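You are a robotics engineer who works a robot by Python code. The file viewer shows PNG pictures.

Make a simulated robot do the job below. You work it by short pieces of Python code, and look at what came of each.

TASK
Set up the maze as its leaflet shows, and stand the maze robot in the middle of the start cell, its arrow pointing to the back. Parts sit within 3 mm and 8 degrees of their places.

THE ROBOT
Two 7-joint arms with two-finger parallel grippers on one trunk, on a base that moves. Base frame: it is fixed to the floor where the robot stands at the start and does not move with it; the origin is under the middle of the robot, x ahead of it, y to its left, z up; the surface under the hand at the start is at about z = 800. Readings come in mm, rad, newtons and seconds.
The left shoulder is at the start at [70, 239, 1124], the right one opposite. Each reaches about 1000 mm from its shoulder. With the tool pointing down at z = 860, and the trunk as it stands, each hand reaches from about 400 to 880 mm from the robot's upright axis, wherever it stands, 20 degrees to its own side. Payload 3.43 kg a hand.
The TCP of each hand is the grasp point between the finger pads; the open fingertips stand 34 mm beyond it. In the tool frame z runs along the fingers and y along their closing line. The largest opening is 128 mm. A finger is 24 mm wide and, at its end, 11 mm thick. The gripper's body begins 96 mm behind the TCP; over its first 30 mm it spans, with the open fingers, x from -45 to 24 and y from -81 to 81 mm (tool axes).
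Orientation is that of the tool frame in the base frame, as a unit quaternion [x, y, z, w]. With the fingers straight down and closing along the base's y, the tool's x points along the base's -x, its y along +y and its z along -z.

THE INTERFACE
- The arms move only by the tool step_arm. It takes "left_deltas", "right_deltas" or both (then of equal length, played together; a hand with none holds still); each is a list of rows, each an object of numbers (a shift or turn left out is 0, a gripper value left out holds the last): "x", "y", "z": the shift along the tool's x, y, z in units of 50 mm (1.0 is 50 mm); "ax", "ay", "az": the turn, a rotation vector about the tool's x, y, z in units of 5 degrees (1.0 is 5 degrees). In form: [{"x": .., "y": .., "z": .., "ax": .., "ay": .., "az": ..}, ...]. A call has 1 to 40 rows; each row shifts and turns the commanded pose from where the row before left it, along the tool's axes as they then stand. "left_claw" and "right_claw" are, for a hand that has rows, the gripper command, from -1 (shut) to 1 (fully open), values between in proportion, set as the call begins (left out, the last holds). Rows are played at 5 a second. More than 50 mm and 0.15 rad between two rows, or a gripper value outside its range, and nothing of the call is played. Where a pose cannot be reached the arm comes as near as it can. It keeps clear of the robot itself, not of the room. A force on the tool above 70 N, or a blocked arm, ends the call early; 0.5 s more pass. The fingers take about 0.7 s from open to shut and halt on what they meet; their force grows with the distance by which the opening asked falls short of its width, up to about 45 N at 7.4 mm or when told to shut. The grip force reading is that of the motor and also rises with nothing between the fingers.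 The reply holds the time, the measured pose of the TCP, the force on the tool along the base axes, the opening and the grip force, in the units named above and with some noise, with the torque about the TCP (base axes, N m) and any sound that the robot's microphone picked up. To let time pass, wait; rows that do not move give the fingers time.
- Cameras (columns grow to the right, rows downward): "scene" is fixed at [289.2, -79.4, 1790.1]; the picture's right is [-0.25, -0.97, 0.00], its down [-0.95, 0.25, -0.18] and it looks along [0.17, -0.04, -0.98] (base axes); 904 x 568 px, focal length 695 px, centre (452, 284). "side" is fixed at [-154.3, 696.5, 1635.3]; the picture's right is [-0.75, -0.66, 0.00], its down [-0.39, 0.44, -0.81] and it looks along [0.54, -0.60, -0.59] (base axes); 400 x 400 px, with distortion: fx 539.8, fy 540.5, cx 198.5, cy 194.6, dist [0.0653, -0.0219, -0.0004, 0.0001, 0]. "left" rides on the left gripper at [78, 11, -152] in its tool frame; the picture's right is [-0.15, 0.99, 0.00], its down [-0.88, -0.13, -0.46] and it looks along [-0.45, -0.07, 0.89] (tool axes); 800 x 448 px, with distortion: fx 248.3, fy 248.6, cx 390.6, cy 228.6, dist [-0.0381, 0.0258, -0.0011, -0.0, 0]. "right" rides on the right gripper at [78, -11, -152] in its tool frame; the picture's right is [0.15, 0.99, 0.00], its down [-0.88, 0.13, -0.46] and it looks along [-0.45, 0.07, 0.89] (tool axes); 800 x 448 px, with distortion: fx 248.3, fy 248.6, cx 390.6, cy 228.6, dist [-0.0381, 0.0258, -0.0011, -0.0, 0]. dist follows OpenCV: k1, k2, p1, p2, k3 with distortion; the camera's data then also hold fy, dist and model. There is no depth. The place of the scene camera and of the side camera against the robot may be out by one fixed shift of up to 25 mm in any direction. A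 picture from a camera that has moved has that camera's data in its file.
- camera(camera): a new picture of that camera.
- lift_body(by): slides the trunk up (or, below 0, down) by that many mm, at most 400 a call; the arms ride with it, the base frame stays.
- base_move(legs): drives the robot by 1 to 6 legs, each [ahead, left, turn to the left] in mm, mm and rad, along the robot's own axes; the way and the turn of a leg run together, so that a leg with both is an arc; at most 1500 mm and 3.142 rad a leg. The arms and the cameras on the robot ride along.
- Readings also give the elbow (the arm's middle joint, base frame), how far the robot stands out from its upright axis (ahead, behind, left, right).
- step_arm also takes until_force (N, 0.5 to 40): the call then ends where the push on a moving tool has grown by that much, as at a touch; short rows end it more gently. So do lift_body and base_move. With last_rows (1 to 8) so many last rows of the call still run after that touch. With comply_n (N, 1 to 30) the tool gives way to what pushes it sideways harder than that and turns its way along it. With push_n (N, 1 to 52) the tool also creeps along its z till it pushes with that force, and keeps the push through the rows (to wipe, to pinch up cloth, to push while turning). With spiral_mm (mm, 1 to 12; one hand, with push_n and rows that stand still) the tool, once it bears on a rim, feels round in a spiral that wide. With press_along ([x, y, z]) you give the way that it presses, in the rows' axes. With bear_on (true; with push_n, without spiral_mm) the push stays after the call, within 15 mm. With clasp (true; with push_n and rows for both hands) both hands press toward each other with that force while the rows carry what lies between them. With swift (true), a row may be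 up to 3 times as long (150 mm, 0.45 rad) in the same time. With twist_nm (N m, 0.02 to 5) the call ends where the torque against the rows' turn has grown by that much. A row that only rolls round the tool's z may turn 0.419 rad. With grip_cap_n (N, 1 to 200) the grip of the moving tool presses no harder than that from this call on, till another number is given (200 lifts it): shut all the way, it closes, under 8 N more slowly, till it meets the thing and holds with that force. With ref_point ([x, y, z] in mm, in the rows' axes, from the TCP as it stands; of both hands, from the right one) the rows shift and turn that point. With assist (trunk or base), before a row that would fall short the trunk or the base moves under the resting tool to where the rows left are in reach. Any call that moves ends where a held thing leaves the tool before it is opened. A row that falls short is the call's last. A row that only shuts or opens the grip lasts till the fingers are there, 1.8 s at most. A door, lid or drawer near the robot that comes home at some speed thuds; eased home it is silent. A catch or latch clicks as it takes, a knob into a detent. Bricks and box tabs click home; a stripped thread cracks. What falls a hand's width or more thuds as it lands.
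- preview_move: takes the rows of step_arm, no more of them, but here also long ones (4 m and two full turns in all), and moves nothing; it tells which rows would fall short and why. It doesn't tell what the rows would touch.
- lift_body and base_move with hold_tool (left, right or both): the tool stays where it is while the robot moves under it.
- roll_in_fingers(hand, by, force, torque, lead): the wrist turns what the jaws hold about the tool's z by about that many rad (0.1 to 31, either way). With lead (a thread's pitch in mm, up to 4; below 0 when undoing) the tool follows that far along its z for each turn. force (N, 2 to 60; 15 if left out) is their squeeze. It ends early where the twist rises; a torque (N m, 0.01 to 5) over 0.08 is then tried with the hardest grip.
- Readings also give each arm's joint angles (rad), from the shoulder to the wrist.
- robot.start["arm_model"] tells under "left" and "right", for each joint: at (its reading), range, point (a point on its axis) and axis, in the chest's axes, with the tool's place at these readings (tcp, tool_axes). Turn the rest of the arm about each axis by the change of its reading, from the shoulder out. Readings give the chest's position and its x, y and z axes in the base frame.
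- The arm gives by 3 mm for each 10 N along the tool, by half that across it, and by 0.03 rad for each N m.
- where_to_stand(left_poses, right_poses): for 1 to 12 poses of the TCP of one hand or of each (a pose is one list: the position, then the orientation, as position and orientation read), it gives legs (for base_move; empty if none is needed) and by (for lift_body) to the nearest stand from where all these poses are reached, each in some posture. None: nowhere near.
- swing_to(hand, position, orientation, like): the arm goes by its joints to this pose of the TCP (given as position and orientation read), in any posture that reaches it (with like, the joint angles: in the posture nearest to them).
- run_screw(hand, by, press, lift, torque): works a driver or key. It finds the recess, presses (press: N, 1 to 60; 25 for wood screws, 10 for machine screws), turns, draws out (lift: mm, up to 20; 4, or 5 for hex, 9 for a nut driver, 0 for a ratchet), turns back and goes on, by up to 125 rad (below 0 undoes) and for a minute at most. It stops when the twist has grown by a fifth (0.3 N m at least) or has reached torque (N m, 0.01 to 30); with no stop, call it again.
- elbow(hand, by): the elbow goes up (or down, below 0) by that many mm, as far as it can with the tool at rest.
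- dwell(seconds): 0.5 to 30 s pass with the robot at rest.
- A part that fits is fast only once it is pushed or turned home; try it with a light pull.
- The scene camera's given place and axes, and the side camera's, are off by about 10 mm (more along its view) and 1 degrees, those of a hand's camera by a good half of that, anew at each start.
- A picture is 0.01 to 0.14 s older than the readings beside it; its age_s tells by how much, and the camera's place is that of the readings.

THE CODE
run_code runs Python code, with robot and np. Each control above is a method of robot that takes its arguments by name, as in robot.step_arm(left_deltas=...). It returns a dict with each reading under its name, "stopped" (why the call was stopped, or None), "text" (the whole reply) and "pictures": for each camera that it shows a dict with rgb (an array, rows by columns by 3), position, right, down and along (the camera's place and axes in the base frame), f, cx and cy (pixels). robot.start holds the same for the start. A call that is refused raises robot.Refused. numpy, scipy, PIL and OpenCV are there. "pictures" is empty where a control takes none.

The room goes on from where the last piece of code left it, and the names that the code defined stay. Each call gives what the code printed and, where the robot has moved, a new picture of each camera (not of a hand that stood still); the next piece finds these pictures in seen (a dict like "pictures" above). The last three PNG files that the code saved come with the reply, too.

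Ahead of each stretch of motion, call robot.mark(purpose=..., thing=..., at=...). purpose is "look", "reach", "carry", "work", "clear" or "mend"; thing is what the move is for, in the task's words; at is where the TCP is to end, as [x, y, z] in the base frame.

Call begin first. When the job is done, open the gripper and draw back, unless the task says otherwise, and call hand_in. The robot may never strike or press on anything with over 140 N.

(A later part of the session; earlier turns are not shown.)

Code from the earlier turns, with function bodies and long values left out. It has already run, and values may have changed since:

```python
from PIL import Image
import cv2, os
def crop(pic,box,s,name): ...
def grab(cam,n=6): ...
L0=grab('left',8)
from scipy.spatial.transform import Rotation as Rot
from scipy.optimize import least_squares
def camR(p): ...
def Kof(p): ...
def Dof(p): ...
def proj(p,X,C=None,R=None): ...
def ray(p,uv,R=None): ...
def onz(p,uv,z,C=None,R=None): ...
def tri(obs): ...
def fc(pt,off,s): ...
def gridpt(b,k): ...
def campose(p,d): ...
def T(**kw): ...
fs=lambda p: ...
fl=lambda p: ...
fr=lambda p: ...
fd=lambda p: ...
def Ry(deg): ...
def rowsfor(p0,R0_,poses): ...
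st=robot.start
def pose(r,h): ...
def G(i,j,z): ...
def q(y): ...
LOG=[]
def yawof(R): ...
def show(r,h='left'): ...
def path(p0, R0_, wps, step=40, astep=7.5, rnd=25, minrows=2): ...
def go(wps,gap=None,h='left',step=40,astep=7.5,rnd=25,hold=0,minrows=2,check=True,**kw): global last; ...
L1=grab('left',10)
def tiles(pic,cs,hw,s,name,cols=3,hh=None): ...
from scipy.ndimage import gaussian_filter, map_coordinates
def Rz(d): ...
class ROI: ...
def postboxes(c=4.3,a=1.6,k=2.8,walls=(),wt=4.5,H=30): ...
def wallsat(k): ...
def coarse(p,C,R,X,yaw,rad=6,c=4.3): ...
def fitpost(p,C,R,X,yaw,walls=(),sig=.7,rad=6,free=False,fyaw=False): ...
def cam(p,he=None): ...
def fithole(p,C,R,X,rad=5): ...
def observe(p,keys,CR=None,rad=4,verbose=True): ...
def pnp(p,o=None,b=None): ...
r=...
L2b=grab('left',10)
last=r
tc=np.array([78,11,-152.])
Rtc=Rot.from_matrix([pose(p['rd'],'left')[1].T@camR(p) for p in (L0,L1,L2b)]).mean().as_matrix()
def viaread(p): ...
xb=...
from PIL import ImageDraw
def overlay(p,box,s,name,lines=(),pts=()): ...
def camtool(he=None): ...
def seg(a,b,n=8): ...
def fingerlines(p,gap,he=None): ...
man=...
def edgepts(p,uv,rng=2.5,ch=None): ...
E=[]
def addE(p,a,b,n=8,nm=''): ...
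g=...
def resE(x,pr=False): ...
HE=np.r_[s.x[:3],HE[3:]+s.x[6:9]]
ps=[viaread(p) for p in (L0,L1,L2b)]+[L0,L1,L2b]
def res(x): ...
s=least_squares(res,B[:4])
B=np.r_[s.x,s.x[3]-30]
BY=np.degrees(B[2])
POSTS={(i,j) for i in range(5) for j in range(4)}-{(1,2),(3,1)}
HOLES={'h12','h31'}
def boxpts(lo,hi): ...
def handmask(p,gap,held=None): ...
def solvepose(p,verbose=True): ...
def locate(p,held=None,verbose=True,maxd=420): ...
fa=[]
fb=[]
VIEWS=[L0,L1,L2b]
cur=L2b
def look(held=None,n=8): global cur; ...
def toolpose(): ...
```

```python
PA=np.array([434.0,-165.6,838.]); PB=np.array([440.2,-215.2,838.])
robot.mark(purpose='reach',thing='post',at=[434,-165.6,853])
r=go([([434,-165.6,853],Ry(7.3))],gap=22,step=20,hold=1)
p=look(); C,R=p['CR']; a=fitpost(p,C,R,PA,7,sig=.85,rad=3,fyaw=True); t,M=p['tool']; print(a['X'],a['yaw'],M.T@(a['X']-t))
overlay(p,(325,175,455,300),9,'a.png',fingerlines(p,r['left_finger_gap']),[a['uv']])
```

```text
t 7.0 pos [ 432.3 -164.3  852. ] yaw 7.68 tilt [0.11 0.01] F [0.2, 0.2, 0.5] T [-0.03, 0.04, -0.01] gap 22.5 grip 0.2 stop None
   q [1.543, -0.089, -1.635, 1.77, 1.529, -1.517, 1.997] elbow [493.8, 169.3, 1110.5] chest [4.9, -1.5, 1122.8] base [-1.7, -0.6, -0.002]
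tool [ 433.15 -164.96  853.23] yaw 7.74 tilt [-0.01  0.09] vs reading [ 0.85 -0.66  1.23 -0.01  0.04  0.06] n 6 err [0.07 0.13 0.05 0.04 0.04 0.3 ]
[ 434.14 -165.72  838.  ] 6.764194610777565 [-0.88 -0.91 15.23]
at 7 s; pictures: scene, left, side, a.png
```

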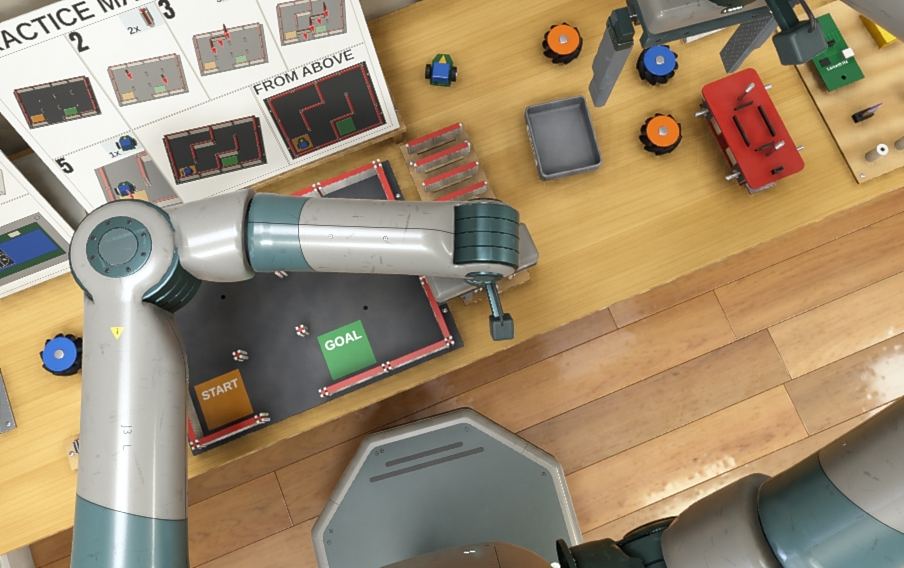

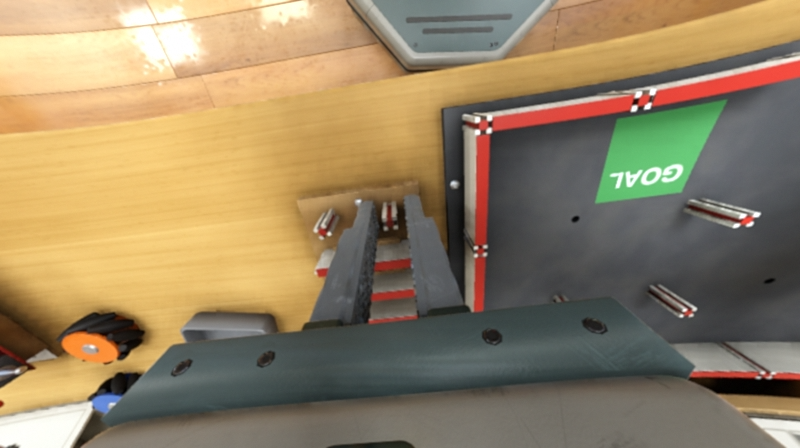

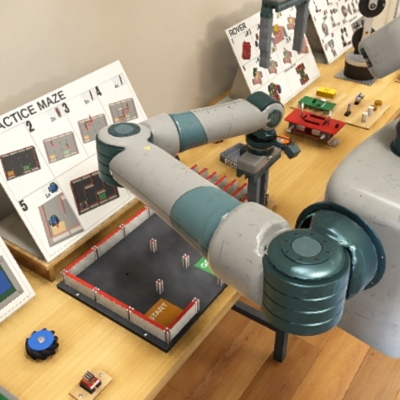

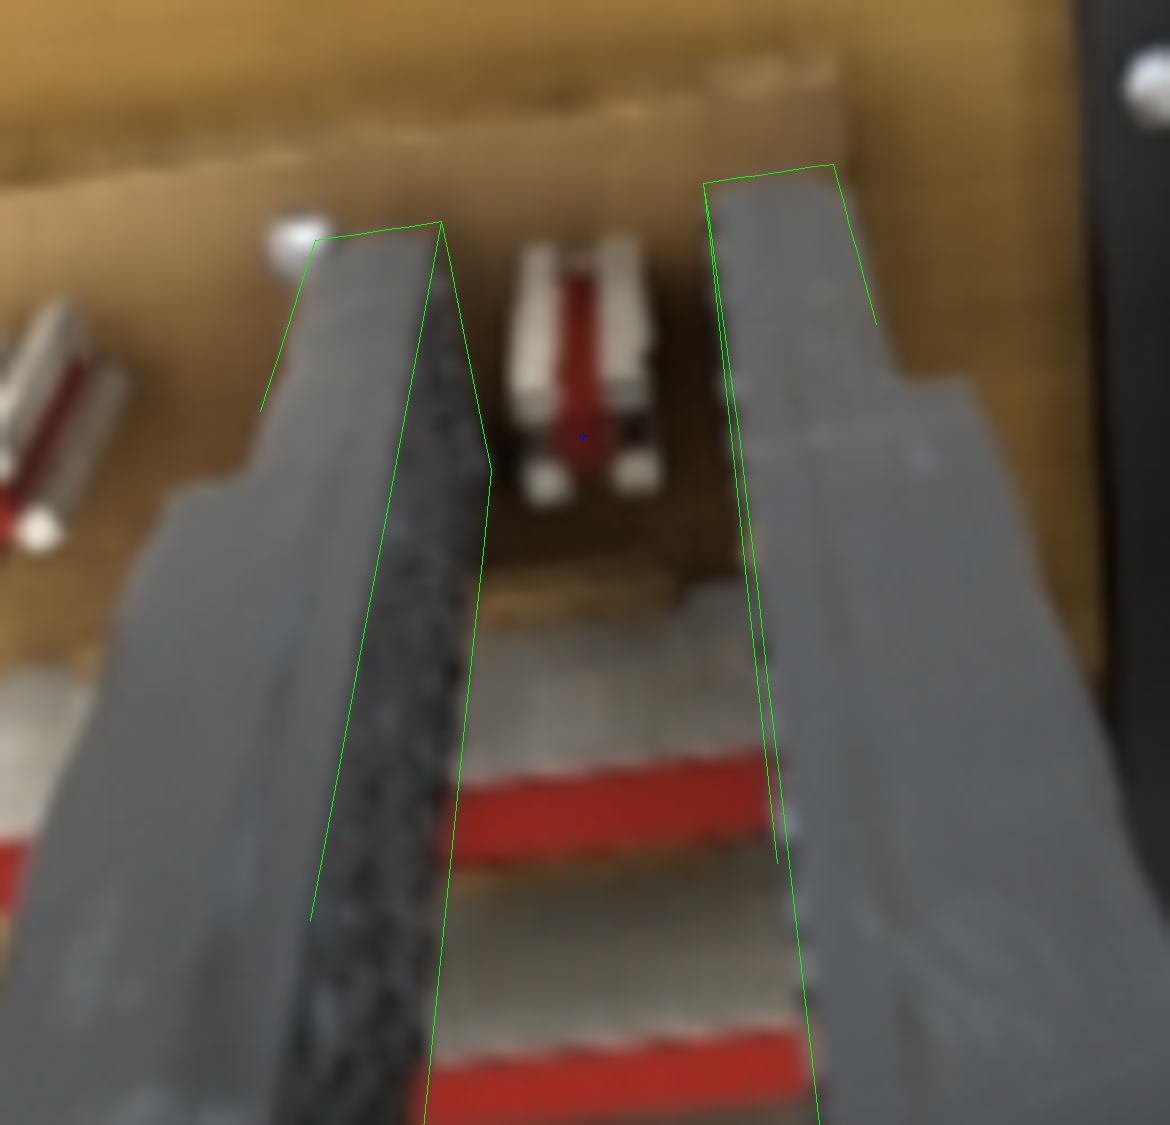

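```python
CMD=[np.array([432.75,-164.95,853.6]),Ry(7.49)]
def integ(p,R,rows):
    for w in rows:
        p=p+R@np.array([w.get(k,0) for k in 'xyz'])*50; R=R@Rot.from_rotvec(np.radians(5*np.array([w.get(k,0) for k in('ax','ay','az')]))).as_matrix()
    return [p,R]
def play(rows,gap=None,check=True,**kw):
    global last,CMD
    if check:
        t=robot.preview_move(left_deltas=rows)['text']
        if 'every row' not in t: print('NOT MOVED',t); raise RuntimeError('short')
    if gap is not None: kw['left_claw']=float(np.clip(gap/64-1,-1,1))
    last=robot.step_arm(left_deltas=rows,**kw); show(last)
    CMD=integ(*CMD,rows)
    for l in last['text'].split('\n'):
        if not l.startswith(('left_','right_','clock','chest','trunk','robot x','stands','left joints','right joints')): print('   >>',l)
    print('   cmd',CMD[0],'yaw %.2f'%yawof(CMD[1]),'est',toolpose()[0])
    if last['stopped'] or 'push_n' in kw or 'comply_n' in kw: CMD=list(toolpose())
    return last
def go(wps,gap=None,src='cmd',step=40,astep=7.5,rnd=25,hold=0,minrows=2,**kw):
    p0,R_=CMD if src=='cmd' else toolpose()
    return play(rowsfor(p0,R_,path(p0,R_,wps,step,astep,rnd,minrows))+[{'x':0.}]*hold,gap,**kw)
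r=go([([433.8,-165.6,853.2],Ry(7.5))],gap=0,src='meas',minrows=1,hold=4)
p=look(); 
overlay(p,(325,175,455,300),9,'a.png',fingerlines(p,r['left_finger_gap']))
```

```text
t 8.0 pos [ 432.3 -165.5  852.6] yaw 7.22 tilt [-0.13  0.22] F [0.0, 0.3, 0.0] T [-0.03, 0.03, -0.02] gap 8.8 grip 44.6 stop None
   q [1.543, -0.093, -1.635, 1.766, 1.529, -1.517, 1.986] elbow [490.6, 169.1, 1110.9] chest [4.9, -1.5, 1122.8] base [-1.7, -0.6, -0.002]
   cmd [ 433.4  -165.6   853.57] yaw 7.25 est [ 433.15 -166.16  853.83]
tool [ 433.05 -165.68  853.12] yaw 7.22 tilt [-0.08  0.16] vs reading [ 0.75 -0.18  0.52 -0.08 -0.05  0.06] n 6 err [0.01 0.15 0.05 0.07 0.06 0.38]
at 8 s; pictures: scene, left, side, a.png
```

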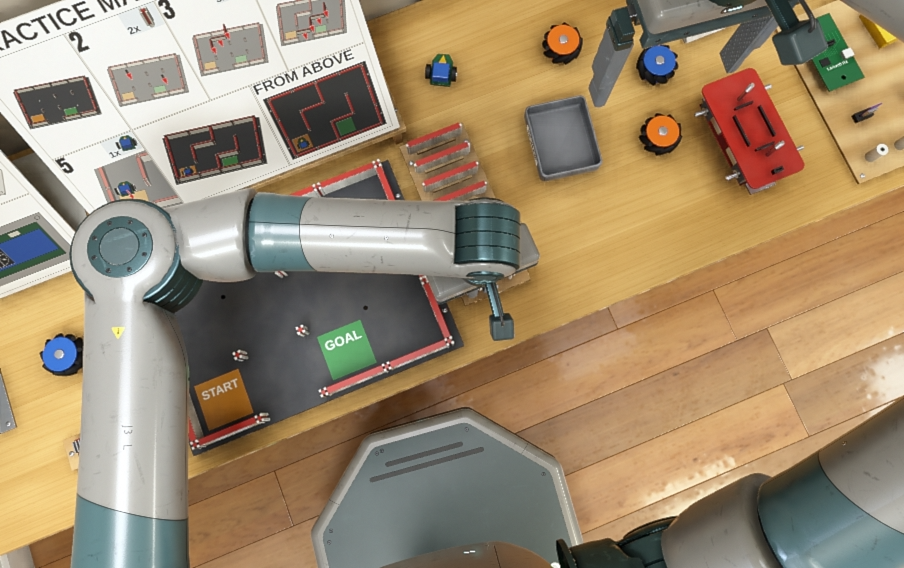

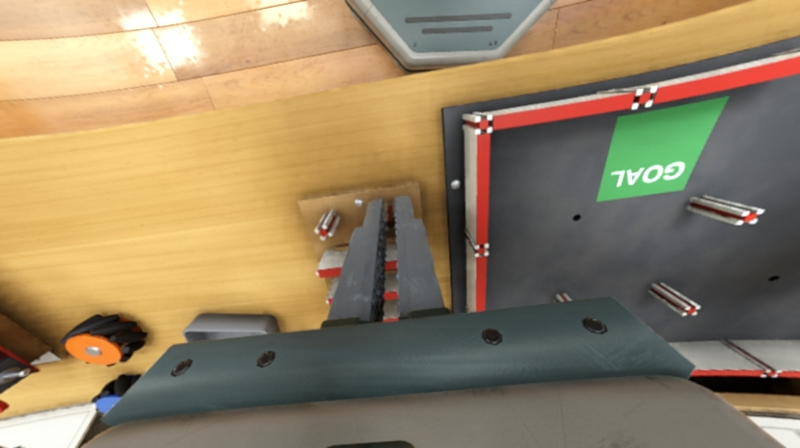

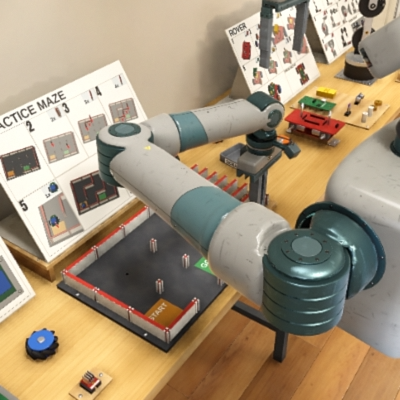

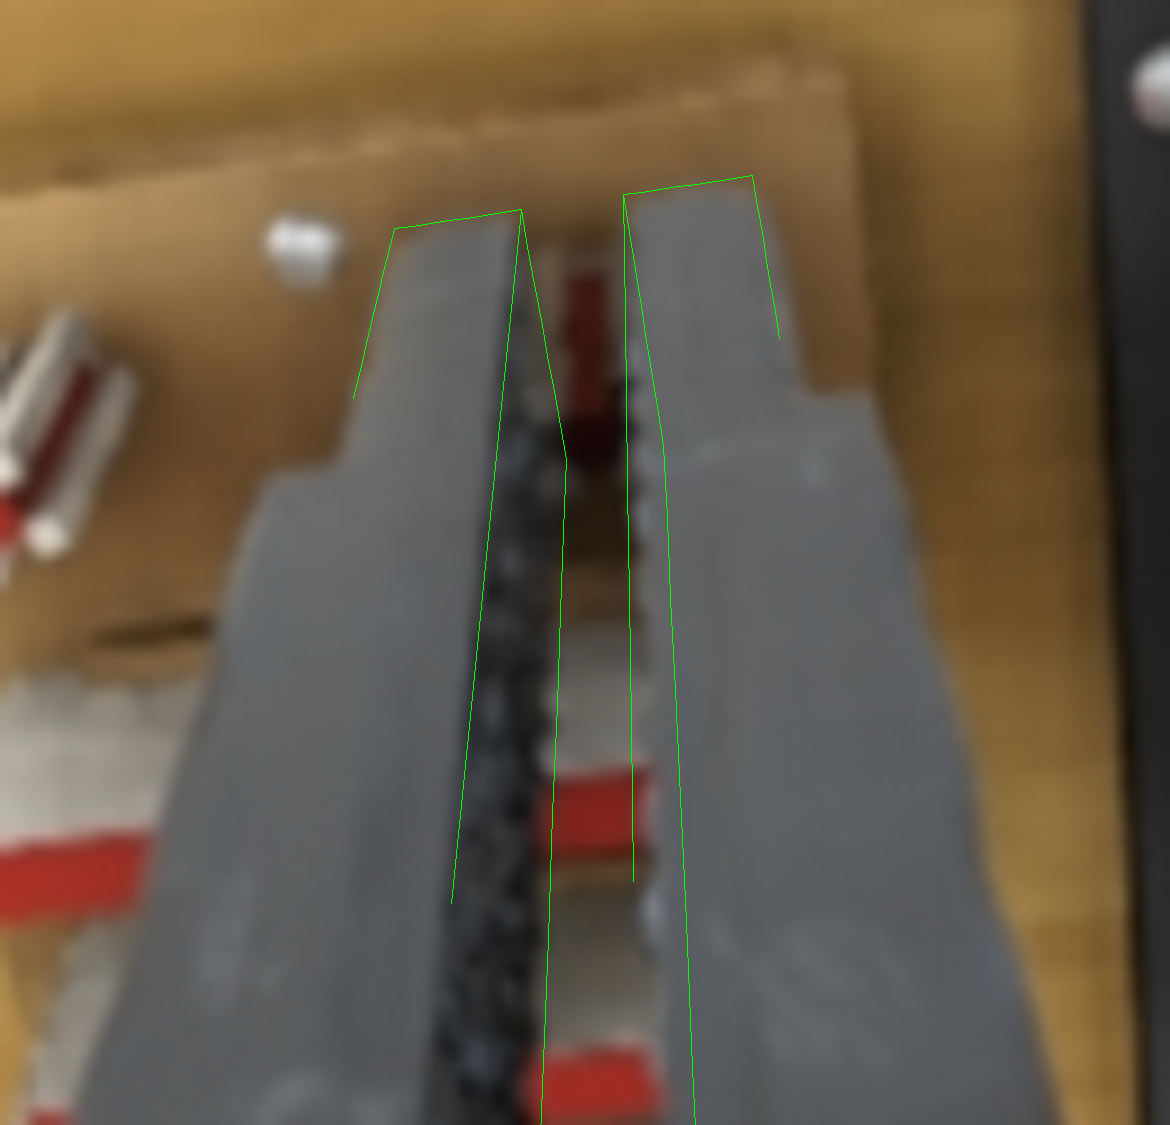

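```python
t,M=cur['tool']; inh=M.T@(np.array([434.1,-165.7,838])-t); print(inh); GA=cur
H=gridpt(B,'h12'); Mt=Ry(BY); tgt=H-Mt@np.array([inh[0],0,0]); tgt[2]=866
robot.mark(purpose='carry',thing='post',at=[float(tgt[0]),float(tgt[1]),853])
def carry(lift,wps,slow=(3,5,8),**kw):
    p0,R_=CMD; ps=[]; z=0
    for d in slow: z+=d; ps.append((p0+[0,0,z],R_))
    ps+=path(ps[-1][0],R_,[([p0[0],p0[1],lift],R_)]+wps,40,7.5,22)
    return play(rowsfor(p0,R_,ps)+[{'x':0.}]*2,**kw)
r=carry(920,[([tgt[0],tgt[1],915],Mt),(tgt,Mt)])
p=look(); t,M=p['tool']; print('target',tgt,'peg-hole',t+M@np.array([inh[0],0,52])-H)
C,R=p['CR']
overlay(p,(345,175,435,265),12,'a.png',[],[proj(p,H,C,R)])
```

```text
[-1.06 -0.19 15.11]
t 12.3 pos [515.  185.3 866.1] yaw 7.22 tilt [-0.12  0.11] F [-1.1, 0.5, 0.0] T [-0.02, 0.02, -0.03] gap 8.8 grip 44.8 stop None
   q [1.538, 0.745, -1.583, 2.101, 1.531, -1.555, 1.484] elbow [409.2, 506.7, 1114.0] chest [5.6, -0.2, 1123.2] base [-1.7, -0.6, -0.002]
   cmd [514.38 181.92 866.  ] yaw 6.99 est [515.75 185.12 866.62]
tool [514.25 183.56 866.21] yaw 7.25 tilt [-0.18  0.22] vs reading [-0.75 -1.74  0.11  0.07  0.07  0.05] n 12 err [0.01 0.18 0.11 0.05 0.05 0.1  0.22 0.16 0.04 0.09 0.19 0.17]
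target [514.38 181.92 866.  ] peg-hole [-0.29  1.84  6.12]
at 12 s; pictures: scene, left, side, a.png
```

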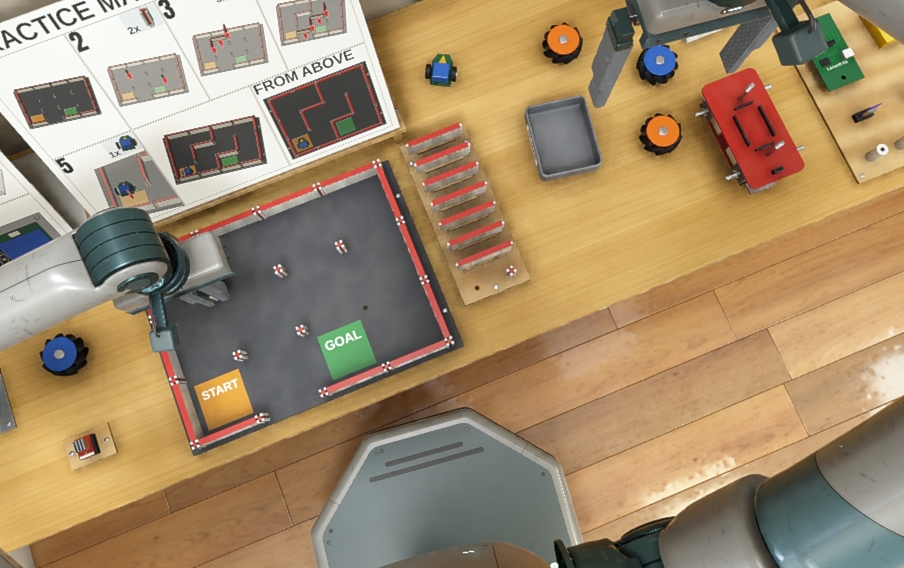

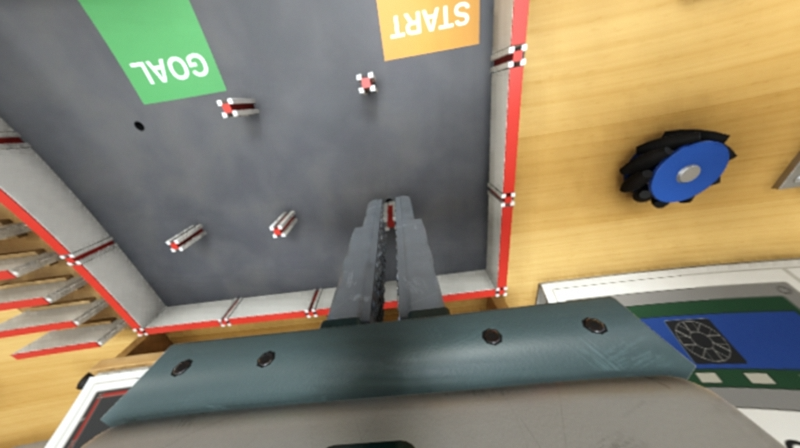

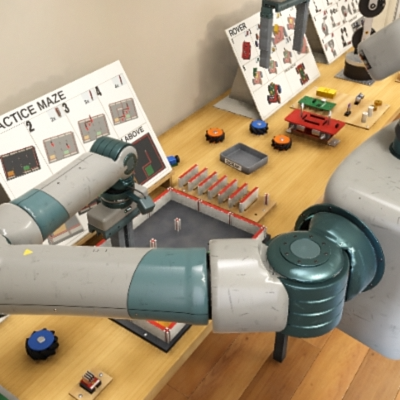

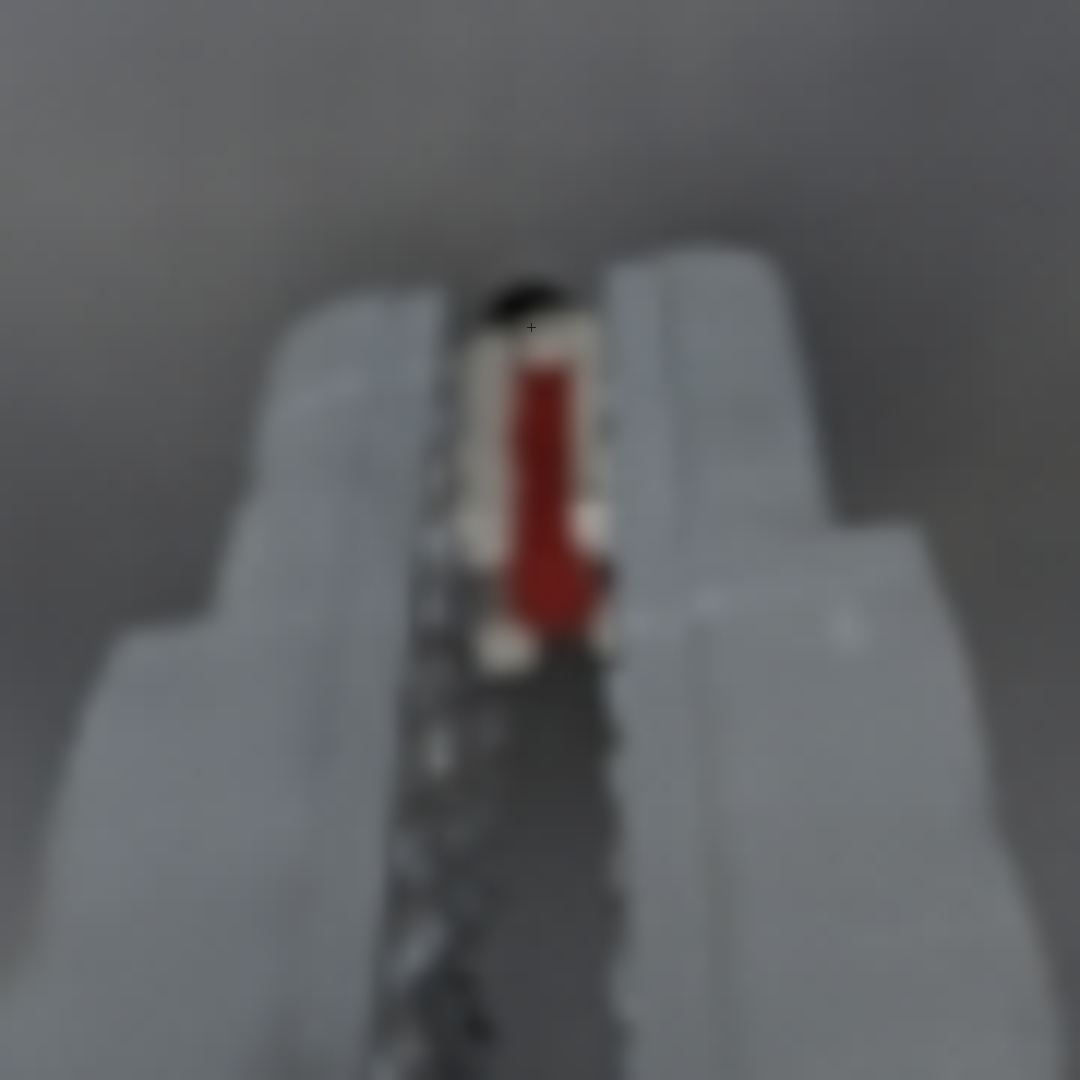

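```python
def nudge(d,dyaw=0,n=2,hold=2,**kw):
    p0,R_=CMD; ps=[(p0+np.array(d)*(i+1)/n,Rz(dyaw*(i+1)/n)@R_) for i in range(n)]
    return play(rowsfor(p0,R_,ps)+[{'x':0.}]*hold,**kw)
peg=np.array([inh[0],-.1,52]); e=t+M@peg-H
r=nudge([-e[0],-e[1],-3])
p=look(); t,M=p['tool']; print('peg-hole',t+M@peg-H)
```

```text
t 13.2 pos [514.2 181.7 863.2] yaw 7.22 tilt [-0.12  0.11] F [0.5, -0.1, 0.2] T [0.0, -0.02, 0.0] gap 8.8 grip 45.3 stop None
   q [1.534, 0.74, -1.585, 2.1, 1.525, -1.553, 1.487] elbow [407.5, 501.6, 1110.1] chest [5.6, -0.2, 1123.2] base [-1.7, -0.6, -0.002]
   cmd [514.66 180.17 863.  ] yaw 6.99 est [513.45 179.96 863.31]
tool [514.45 181.42 863.39] yaw 7.25 tilt [-0.16  0.22] vs reading [ 0.25 -0.28  0.19  0.07  0.08  0.09] n 12 err [0.07 0.08 0.1  0.14 0.11 0.08 0.09 0.05 0.03 0.07 0.12 0.15]
peg-hole [-0.06 -0.39  3.3 ]
at 13 s; pictures: scene, side
```

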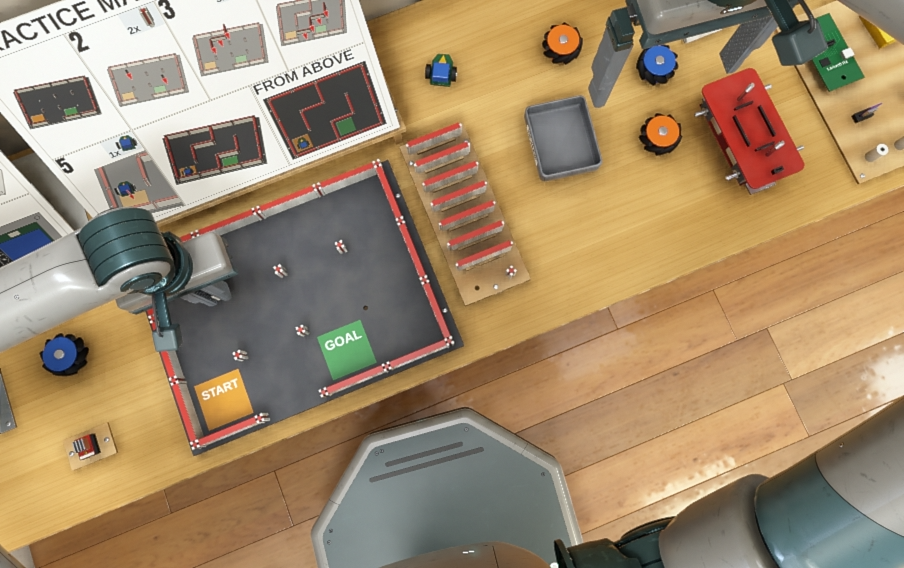

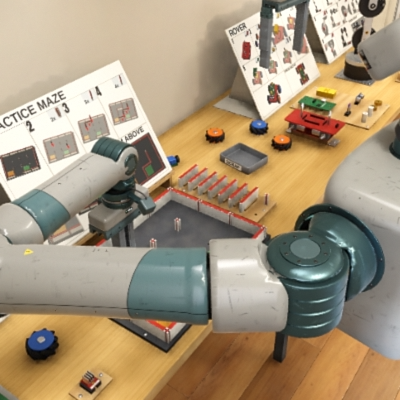

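```python
r=nudge([0,.2,-13],n=8,hold=0,until_force=8)
p=look(); t,M=p['tool']; print('peg-hole',t+M@peg-H)
C,R=p['CR']; overlay(p,(345,175,435,265),10,'a.png',[],[proj(p,gridpt(B,(1,2)),C,R)])
```

```text
t 15.1 pos [514.  181.9 853.8] yaw 7.22 tilt [-0.03  0.46] F [0.1, 2.9, 2.6] T [0.15, -0.01, 0.01] gap 8.8 grip 44.9 stop None
   q [1.517, 0.735, -1.593, 2.094, 1.503, -1.546, 1.487] elbow [410.5, 503.6, 1103.5] chest [5.3, 0.2, 1123.2] base [-1.7, -0.6, -0.002]
   cmd [514.66 180.37 850.  ] yaw 6.99 est [514.25 181.62 853.99]
tool [514.81 181.37 852.63] yaw 7.28 tilt [-0.22  0.5 ] vs reading [ 0.81 -0.53 -1.17  0.03  0.17  0.08] n 9 err [0.11 0.15 0.13 0.14 0.11 0.14 0.01 0.19 0.2 ]
peg-hole [ 0.24 -0.19 -7.46]
at 15 s; pictures: scene, left, side, a.png
```

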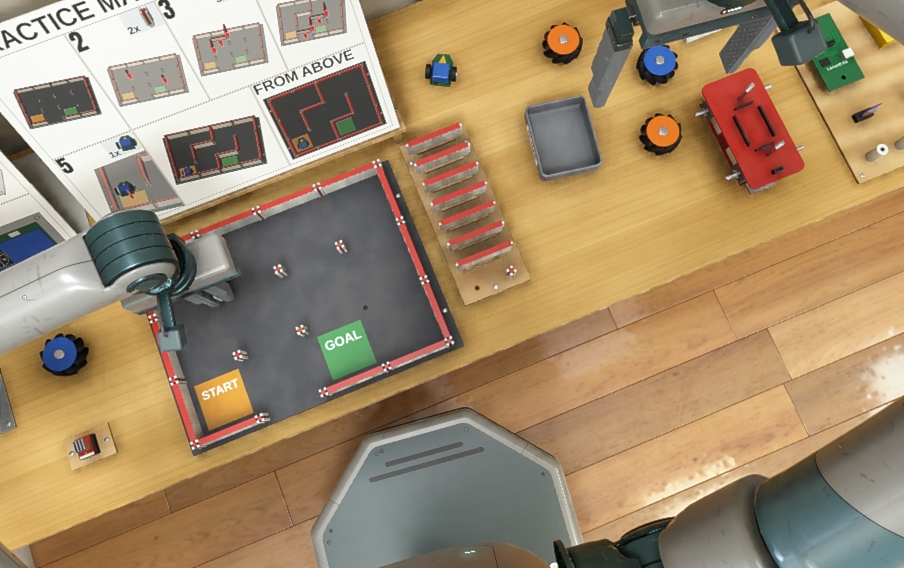

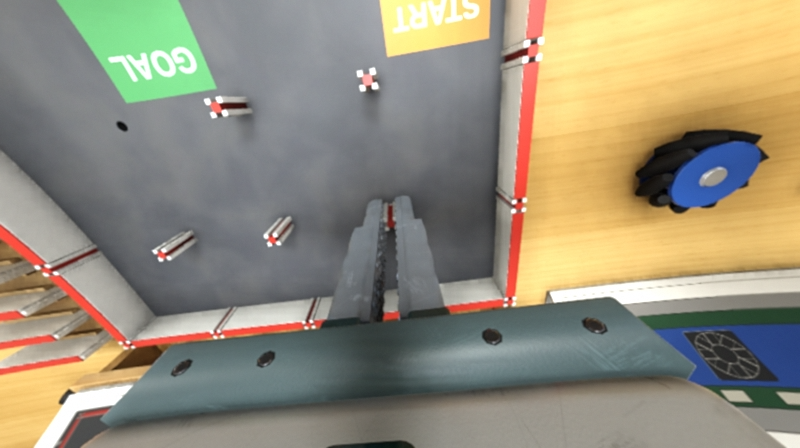

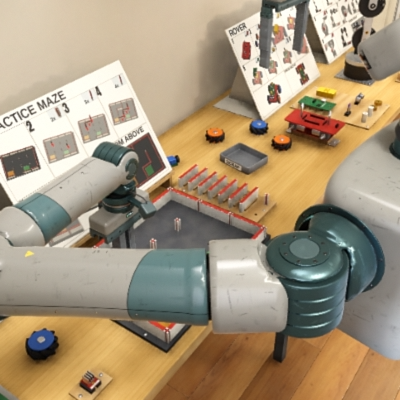

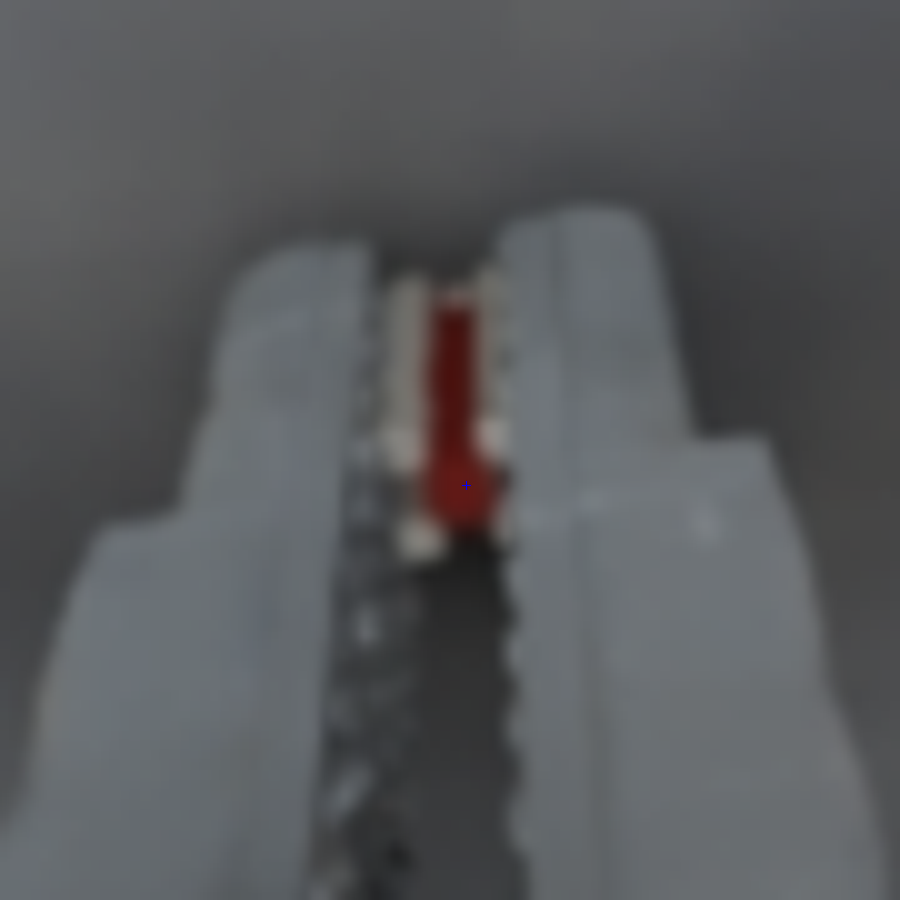

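```python
robot.mark(purpose='work',thing='post',at=[514.5,181.8,853])
r=nudge([0,.7,-5],n=4,hold=2,until_force=15)
p=look(); t,M=p['tool']; print('peg-hole',t+M@peg-H)
```

```text
t 16.4 pos [513.7 182.  853.8] yaw 7.34 tilt [0.44 0.26] F [1.6, 3.7, 16.5] T [0.1, -0.05, 0.02] gap 8.8 grip 45.1 stop None
   q [1.513, 0.737, -1.592, 2.098, 1.496, -1.545, 1.489] elbow [409.7, 505.0, 1103.8] chest [2.8, -0.4, 1122.3] base [-1.7, -0.6, -0.002]
   cmd [514.66 181.07 845.  ] yaw 6.99 est [514.51 181.47 852.63]
tool [514.49 181.44 852.52] yaw 7.30 tilt [0.14 0.4 ] vs reading [ 0.79 -0.56 -1.28  0.08  0.17  0.06] n 9 err [0.08 0.08 0.08 0.09 0.07 0.08 0.05 0.12 0.11]
peg-hole [ 0.24 -0.21 -7.56]
at 16 s; pictures: scene, side
```

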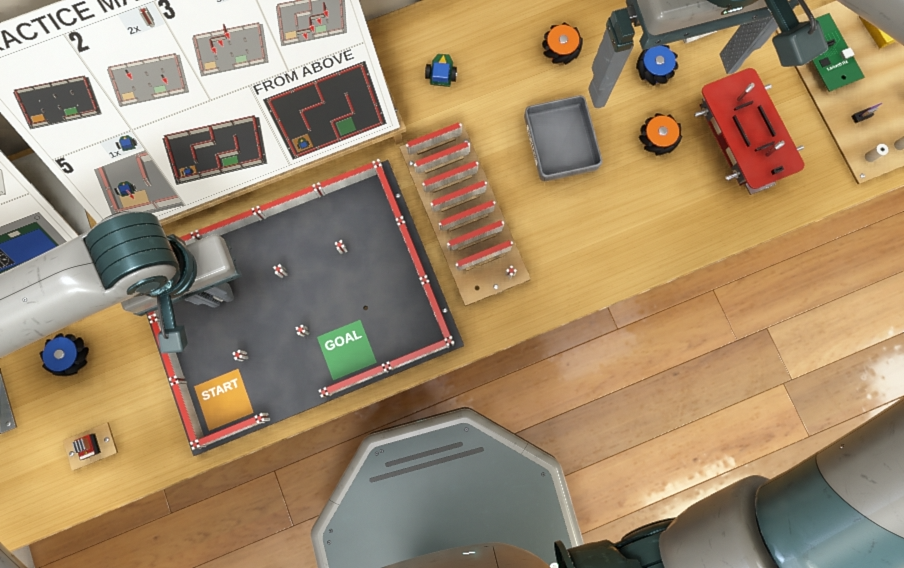

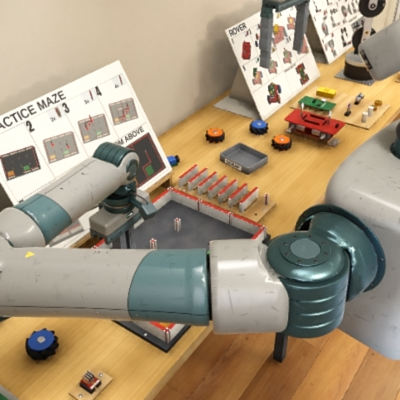

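```python
r=nudge([0,.3,10.5],n=4,hold=3)
p=look(); t,M=p['tool']; print('peg-hole',t+M@peg-H)
```

```text
t 17.9 pos [514.5 182.3 856.8] yaw 7.11 tilt [0.22 0.13] F [3.3, 0.2, 0.3] T [-0.03, -0.13, 0.02] gap 8.8 grip 44.4 stop None
   q [1.518, 0.742, -1.587, 2.105, 1.504, -1.546, 1.491] elbow [405.7, 504.6, 1104.1] chest [3.6, -1.1, 1123.0] base [-1.7, -0.6, -0.002]
   cmd [514.66 181.37 855.5 ] yaw 6.99 est [515.29 181.74 855.52]
tool [514.04 181.85 855.67] yaw 7.25 tilt [0.09 0.21] vs reading [-0.46 -0.45 -1.13  0.08  0.1   0.12] n 11 err [0.09 0.08 0.11 0.11 0.09 0.09 0.09 0.05 0.11 0.25 0.17]
peg-hole [-0.24  0.02 -4.42]
at 18 s; pictures: scene, left, side
```

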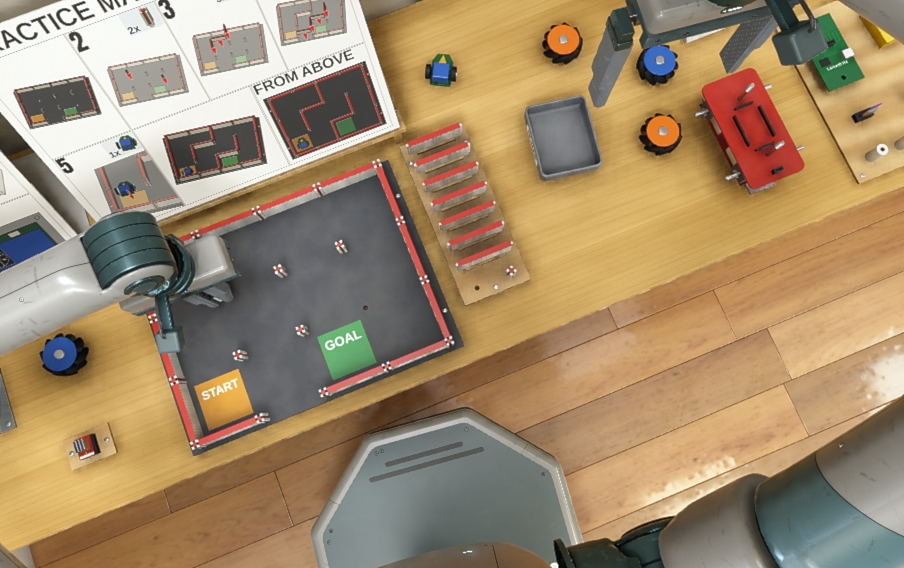

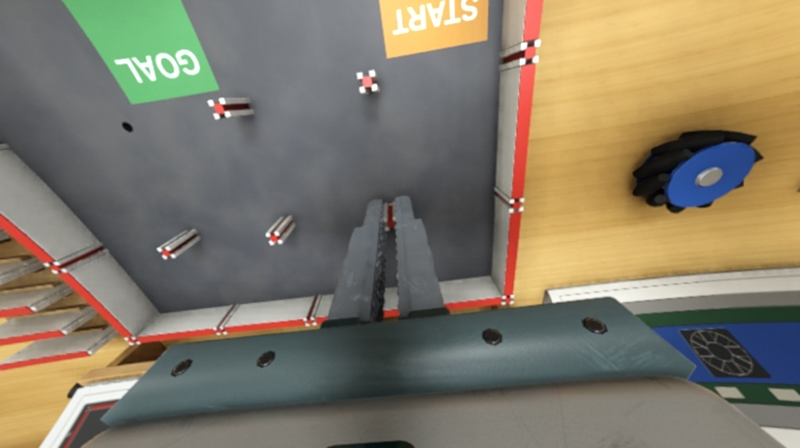

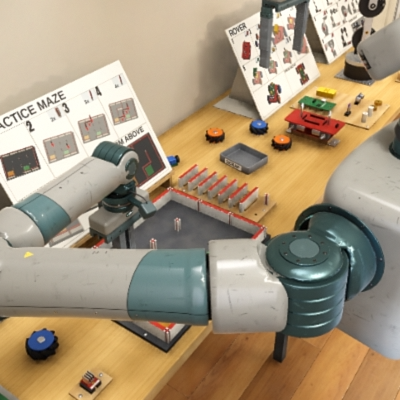

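```python
r=nudge([.8,.5,-15],n=6,hold=2,until_force=28)
p=look(); t,M=p['tool']; print('peg-hole',t+M@peg-H)
C,R=p['CR']; overlay(p,(345,175,435,265),10,'a.png',[],[proj(p,gridpt(B,(1,2)),C,R)])
```

```text
t 20.3 pos [514.7 182.  853.4] yaw 7.11 tilt [-0.24  0.1 ] F [-1.0, -1.1, 1.3] T [-0.02, 0.02, 0.02] gap 8.8 grip 45.2 stop stopped in row 8 (left hand): the force on the tool changed by as much as was asked; the commanded pose now lies on the row's line, as far along as the tool got
   q [1.51, 0.74, -1.585, 2.093, 1.504, -1.546, 1.478] elbow [406.3, 501.7, 1101.7] chest [3.0, -0.5, 1121.8] base [-1.7, -0.6, -0.002]
   >> stopped in row 8 (left hand): the force on the tool changed by as much as was asked; the commanded pose now lies on the row's line, as far along as the tool got
   cmd [515.46 181.87 840.5 ] yaw 6.99 est [514.24 181.55 852.27]
tool [514.96 182.05 852.57] yaw 7.18 tilt [-0.41  0.15] vs reading [ 0.26  0.05 -0.83  0.04  0.16  0.05] n 9 err [0.12 0.09 0.09 0.13 0.1  0.08 0.1  0.23 0.21]
peg-hole [ 0.22  0.18 -7.52]
at 20 s; pictures: scene, left, side, a.png
```

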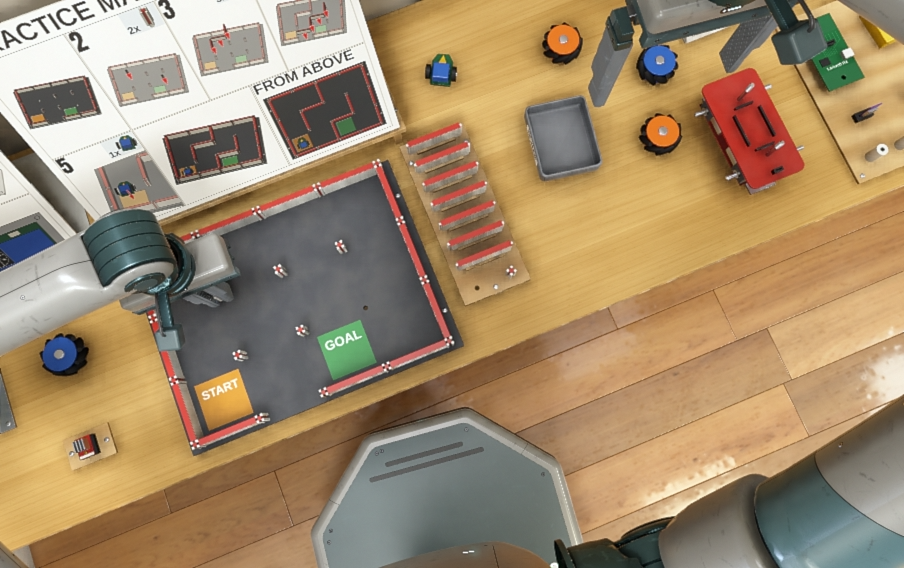

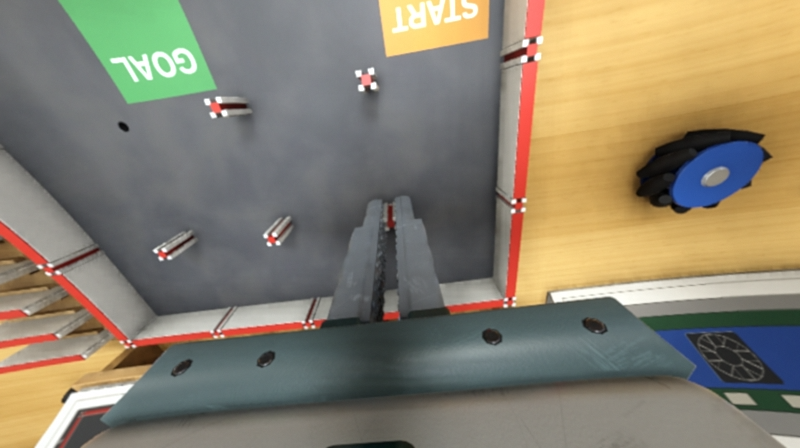

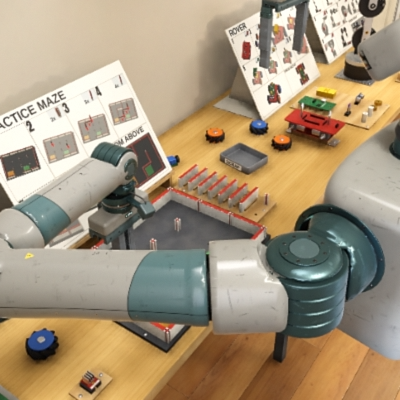

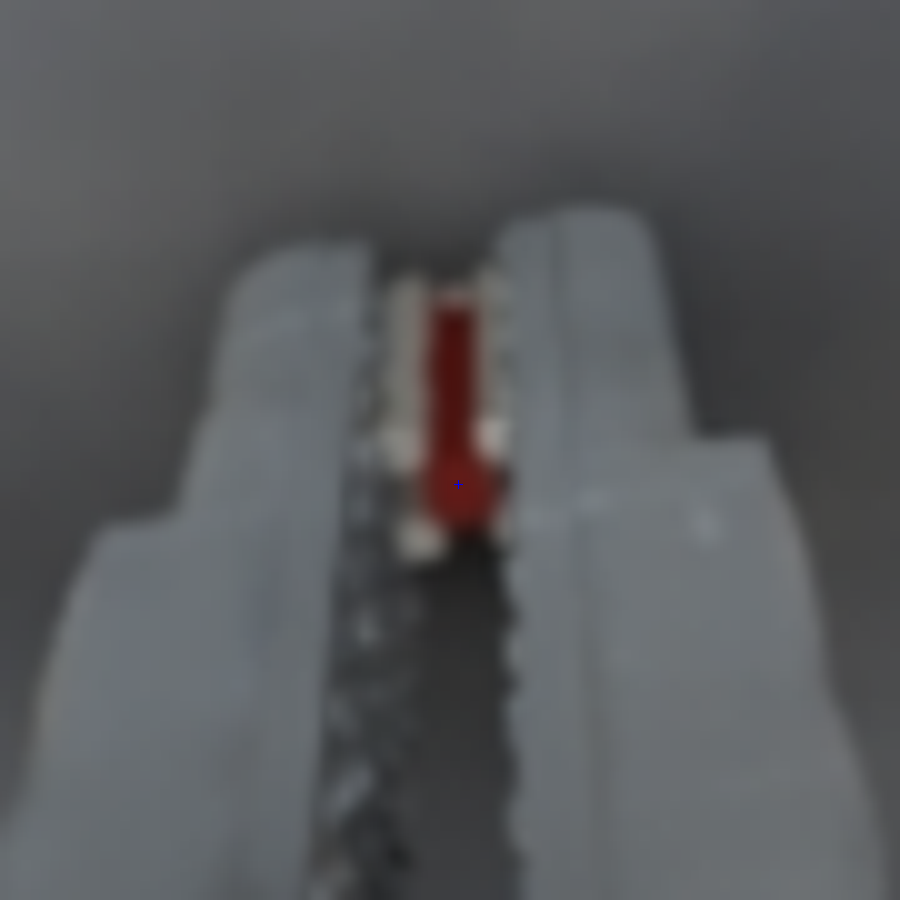

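```python
CMD=[np.array([514.9,181.6,852.]),Ry(BY)]
def release_and(wps,gap,lift=900,wait=2,**kw):
    p0,R_=CMD; ps=[(p0,R_)]*wait+path(p0,R_,[([p0[0],p0[1],lift],R_)]+wps,40,7.5,18)
    return play(rowsfor(p0,R_,ps)+[{'x':0.}]*2,gap,**kw)
robot.mark(purpose='clear',thing='post',at=[515,181.6,852])
r=play([{'x':0.}]*2,gap=24)
p=look(); C,R=p['CR']; a=fitpost(p,C,R,gridpt(B,(1,2)),7,sig=.85,rad=2,fyaw=True); print(a['X']-gridpt(B,(1,2)),a['yaw'])
HOLES.discard('h12')
robot.mark(purpose='reach',thing='second post',at=[440.2,-215.2,853])
r=release_and([([PB[0],PB[1],910],Ry(28)),([PB[0],PB[1],853],Ry(28))],None,lift=910,wait=0)
p=look(); C,R=p['CR']; a=fitpost(p,C,R,PB,28,sig=.85,rad=2,fyaw=True); t,M=p['tool']; print(a['X'],a['yaw'],M.T@(a['X']-t),M.T@(PB-t))
overlay(p,(325,175,455,300),8,'a.png',fingerlines(p,r['left_finger_gap']),[a['uv']])
```

```text
t 21.0 pos [513.9 181.6 851.7] yaw 7.22 tilt [ 0.24 -0.1 ] F [0.3, -0.5, 0.6] T [0.02, 0.02, -0.03] gap 24.1 grip 0.2 stop None
   q [1.508, 0.744, -1.585, 2.101, 1.496, -1.543, 1.485] elbow [408.4, 504.0, 1103.4] chest [3.4, -0.4, 1122.2] base [-1.7, -0.6, -0.002]
   cmd [514.9 181.6 852. ] yaw 6.99 est [514.16 181.65 850.87]
dropped ['h12']
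tool [514.4  182.11 851.9 ] yaw 7.21 tilt [0.13 0.06] vs reading [0.5  0.51 0.2  0.1  0.15 0.05] n 9 err [0.11 0.09 0.11 0.12 0.11 0.09 0.07 0.14 0.2 ]
[0.14 0.05 0.  ] 6.909771647841453
t 24.9 pos [ 441.5 -216.9  853.1] yaw 28.02 tilt [-0.06  0.22] F [0.0, -0.4, 0.2] T [-0.02, -0.03, 0.0] gap 24.1 grip 0.1 stop None
   q [1.531, -0.204, -1.618, 1.595, 1.527, -1.534, 2.29] elbow [481.0, 119.5, 1104.5] chest [4.5, -1.9, 1121.5] base [-1.7, -0.6, -0.002]
   cmd [ 440.2 -215.2  853. ] yaw 28.00 est [ 442.   -216.39  853.3 ]
tool [ 442.29 -217.04  852.36] yaw 27.98 tilt [0.   0.19] vs reading [ 0.79 -0.14 -0.74 -0.06 -0.05 -0.04] n 5 err [0.08 0.02 0.02 0.05 0.25]
[ 440.49 -215.52  838.  ] 26.44451811912913 [ 0.9   2.15 14.36] [ 1.01  2.56 14.36]
at 25 s; pictures: scene, left, side, a.png
```

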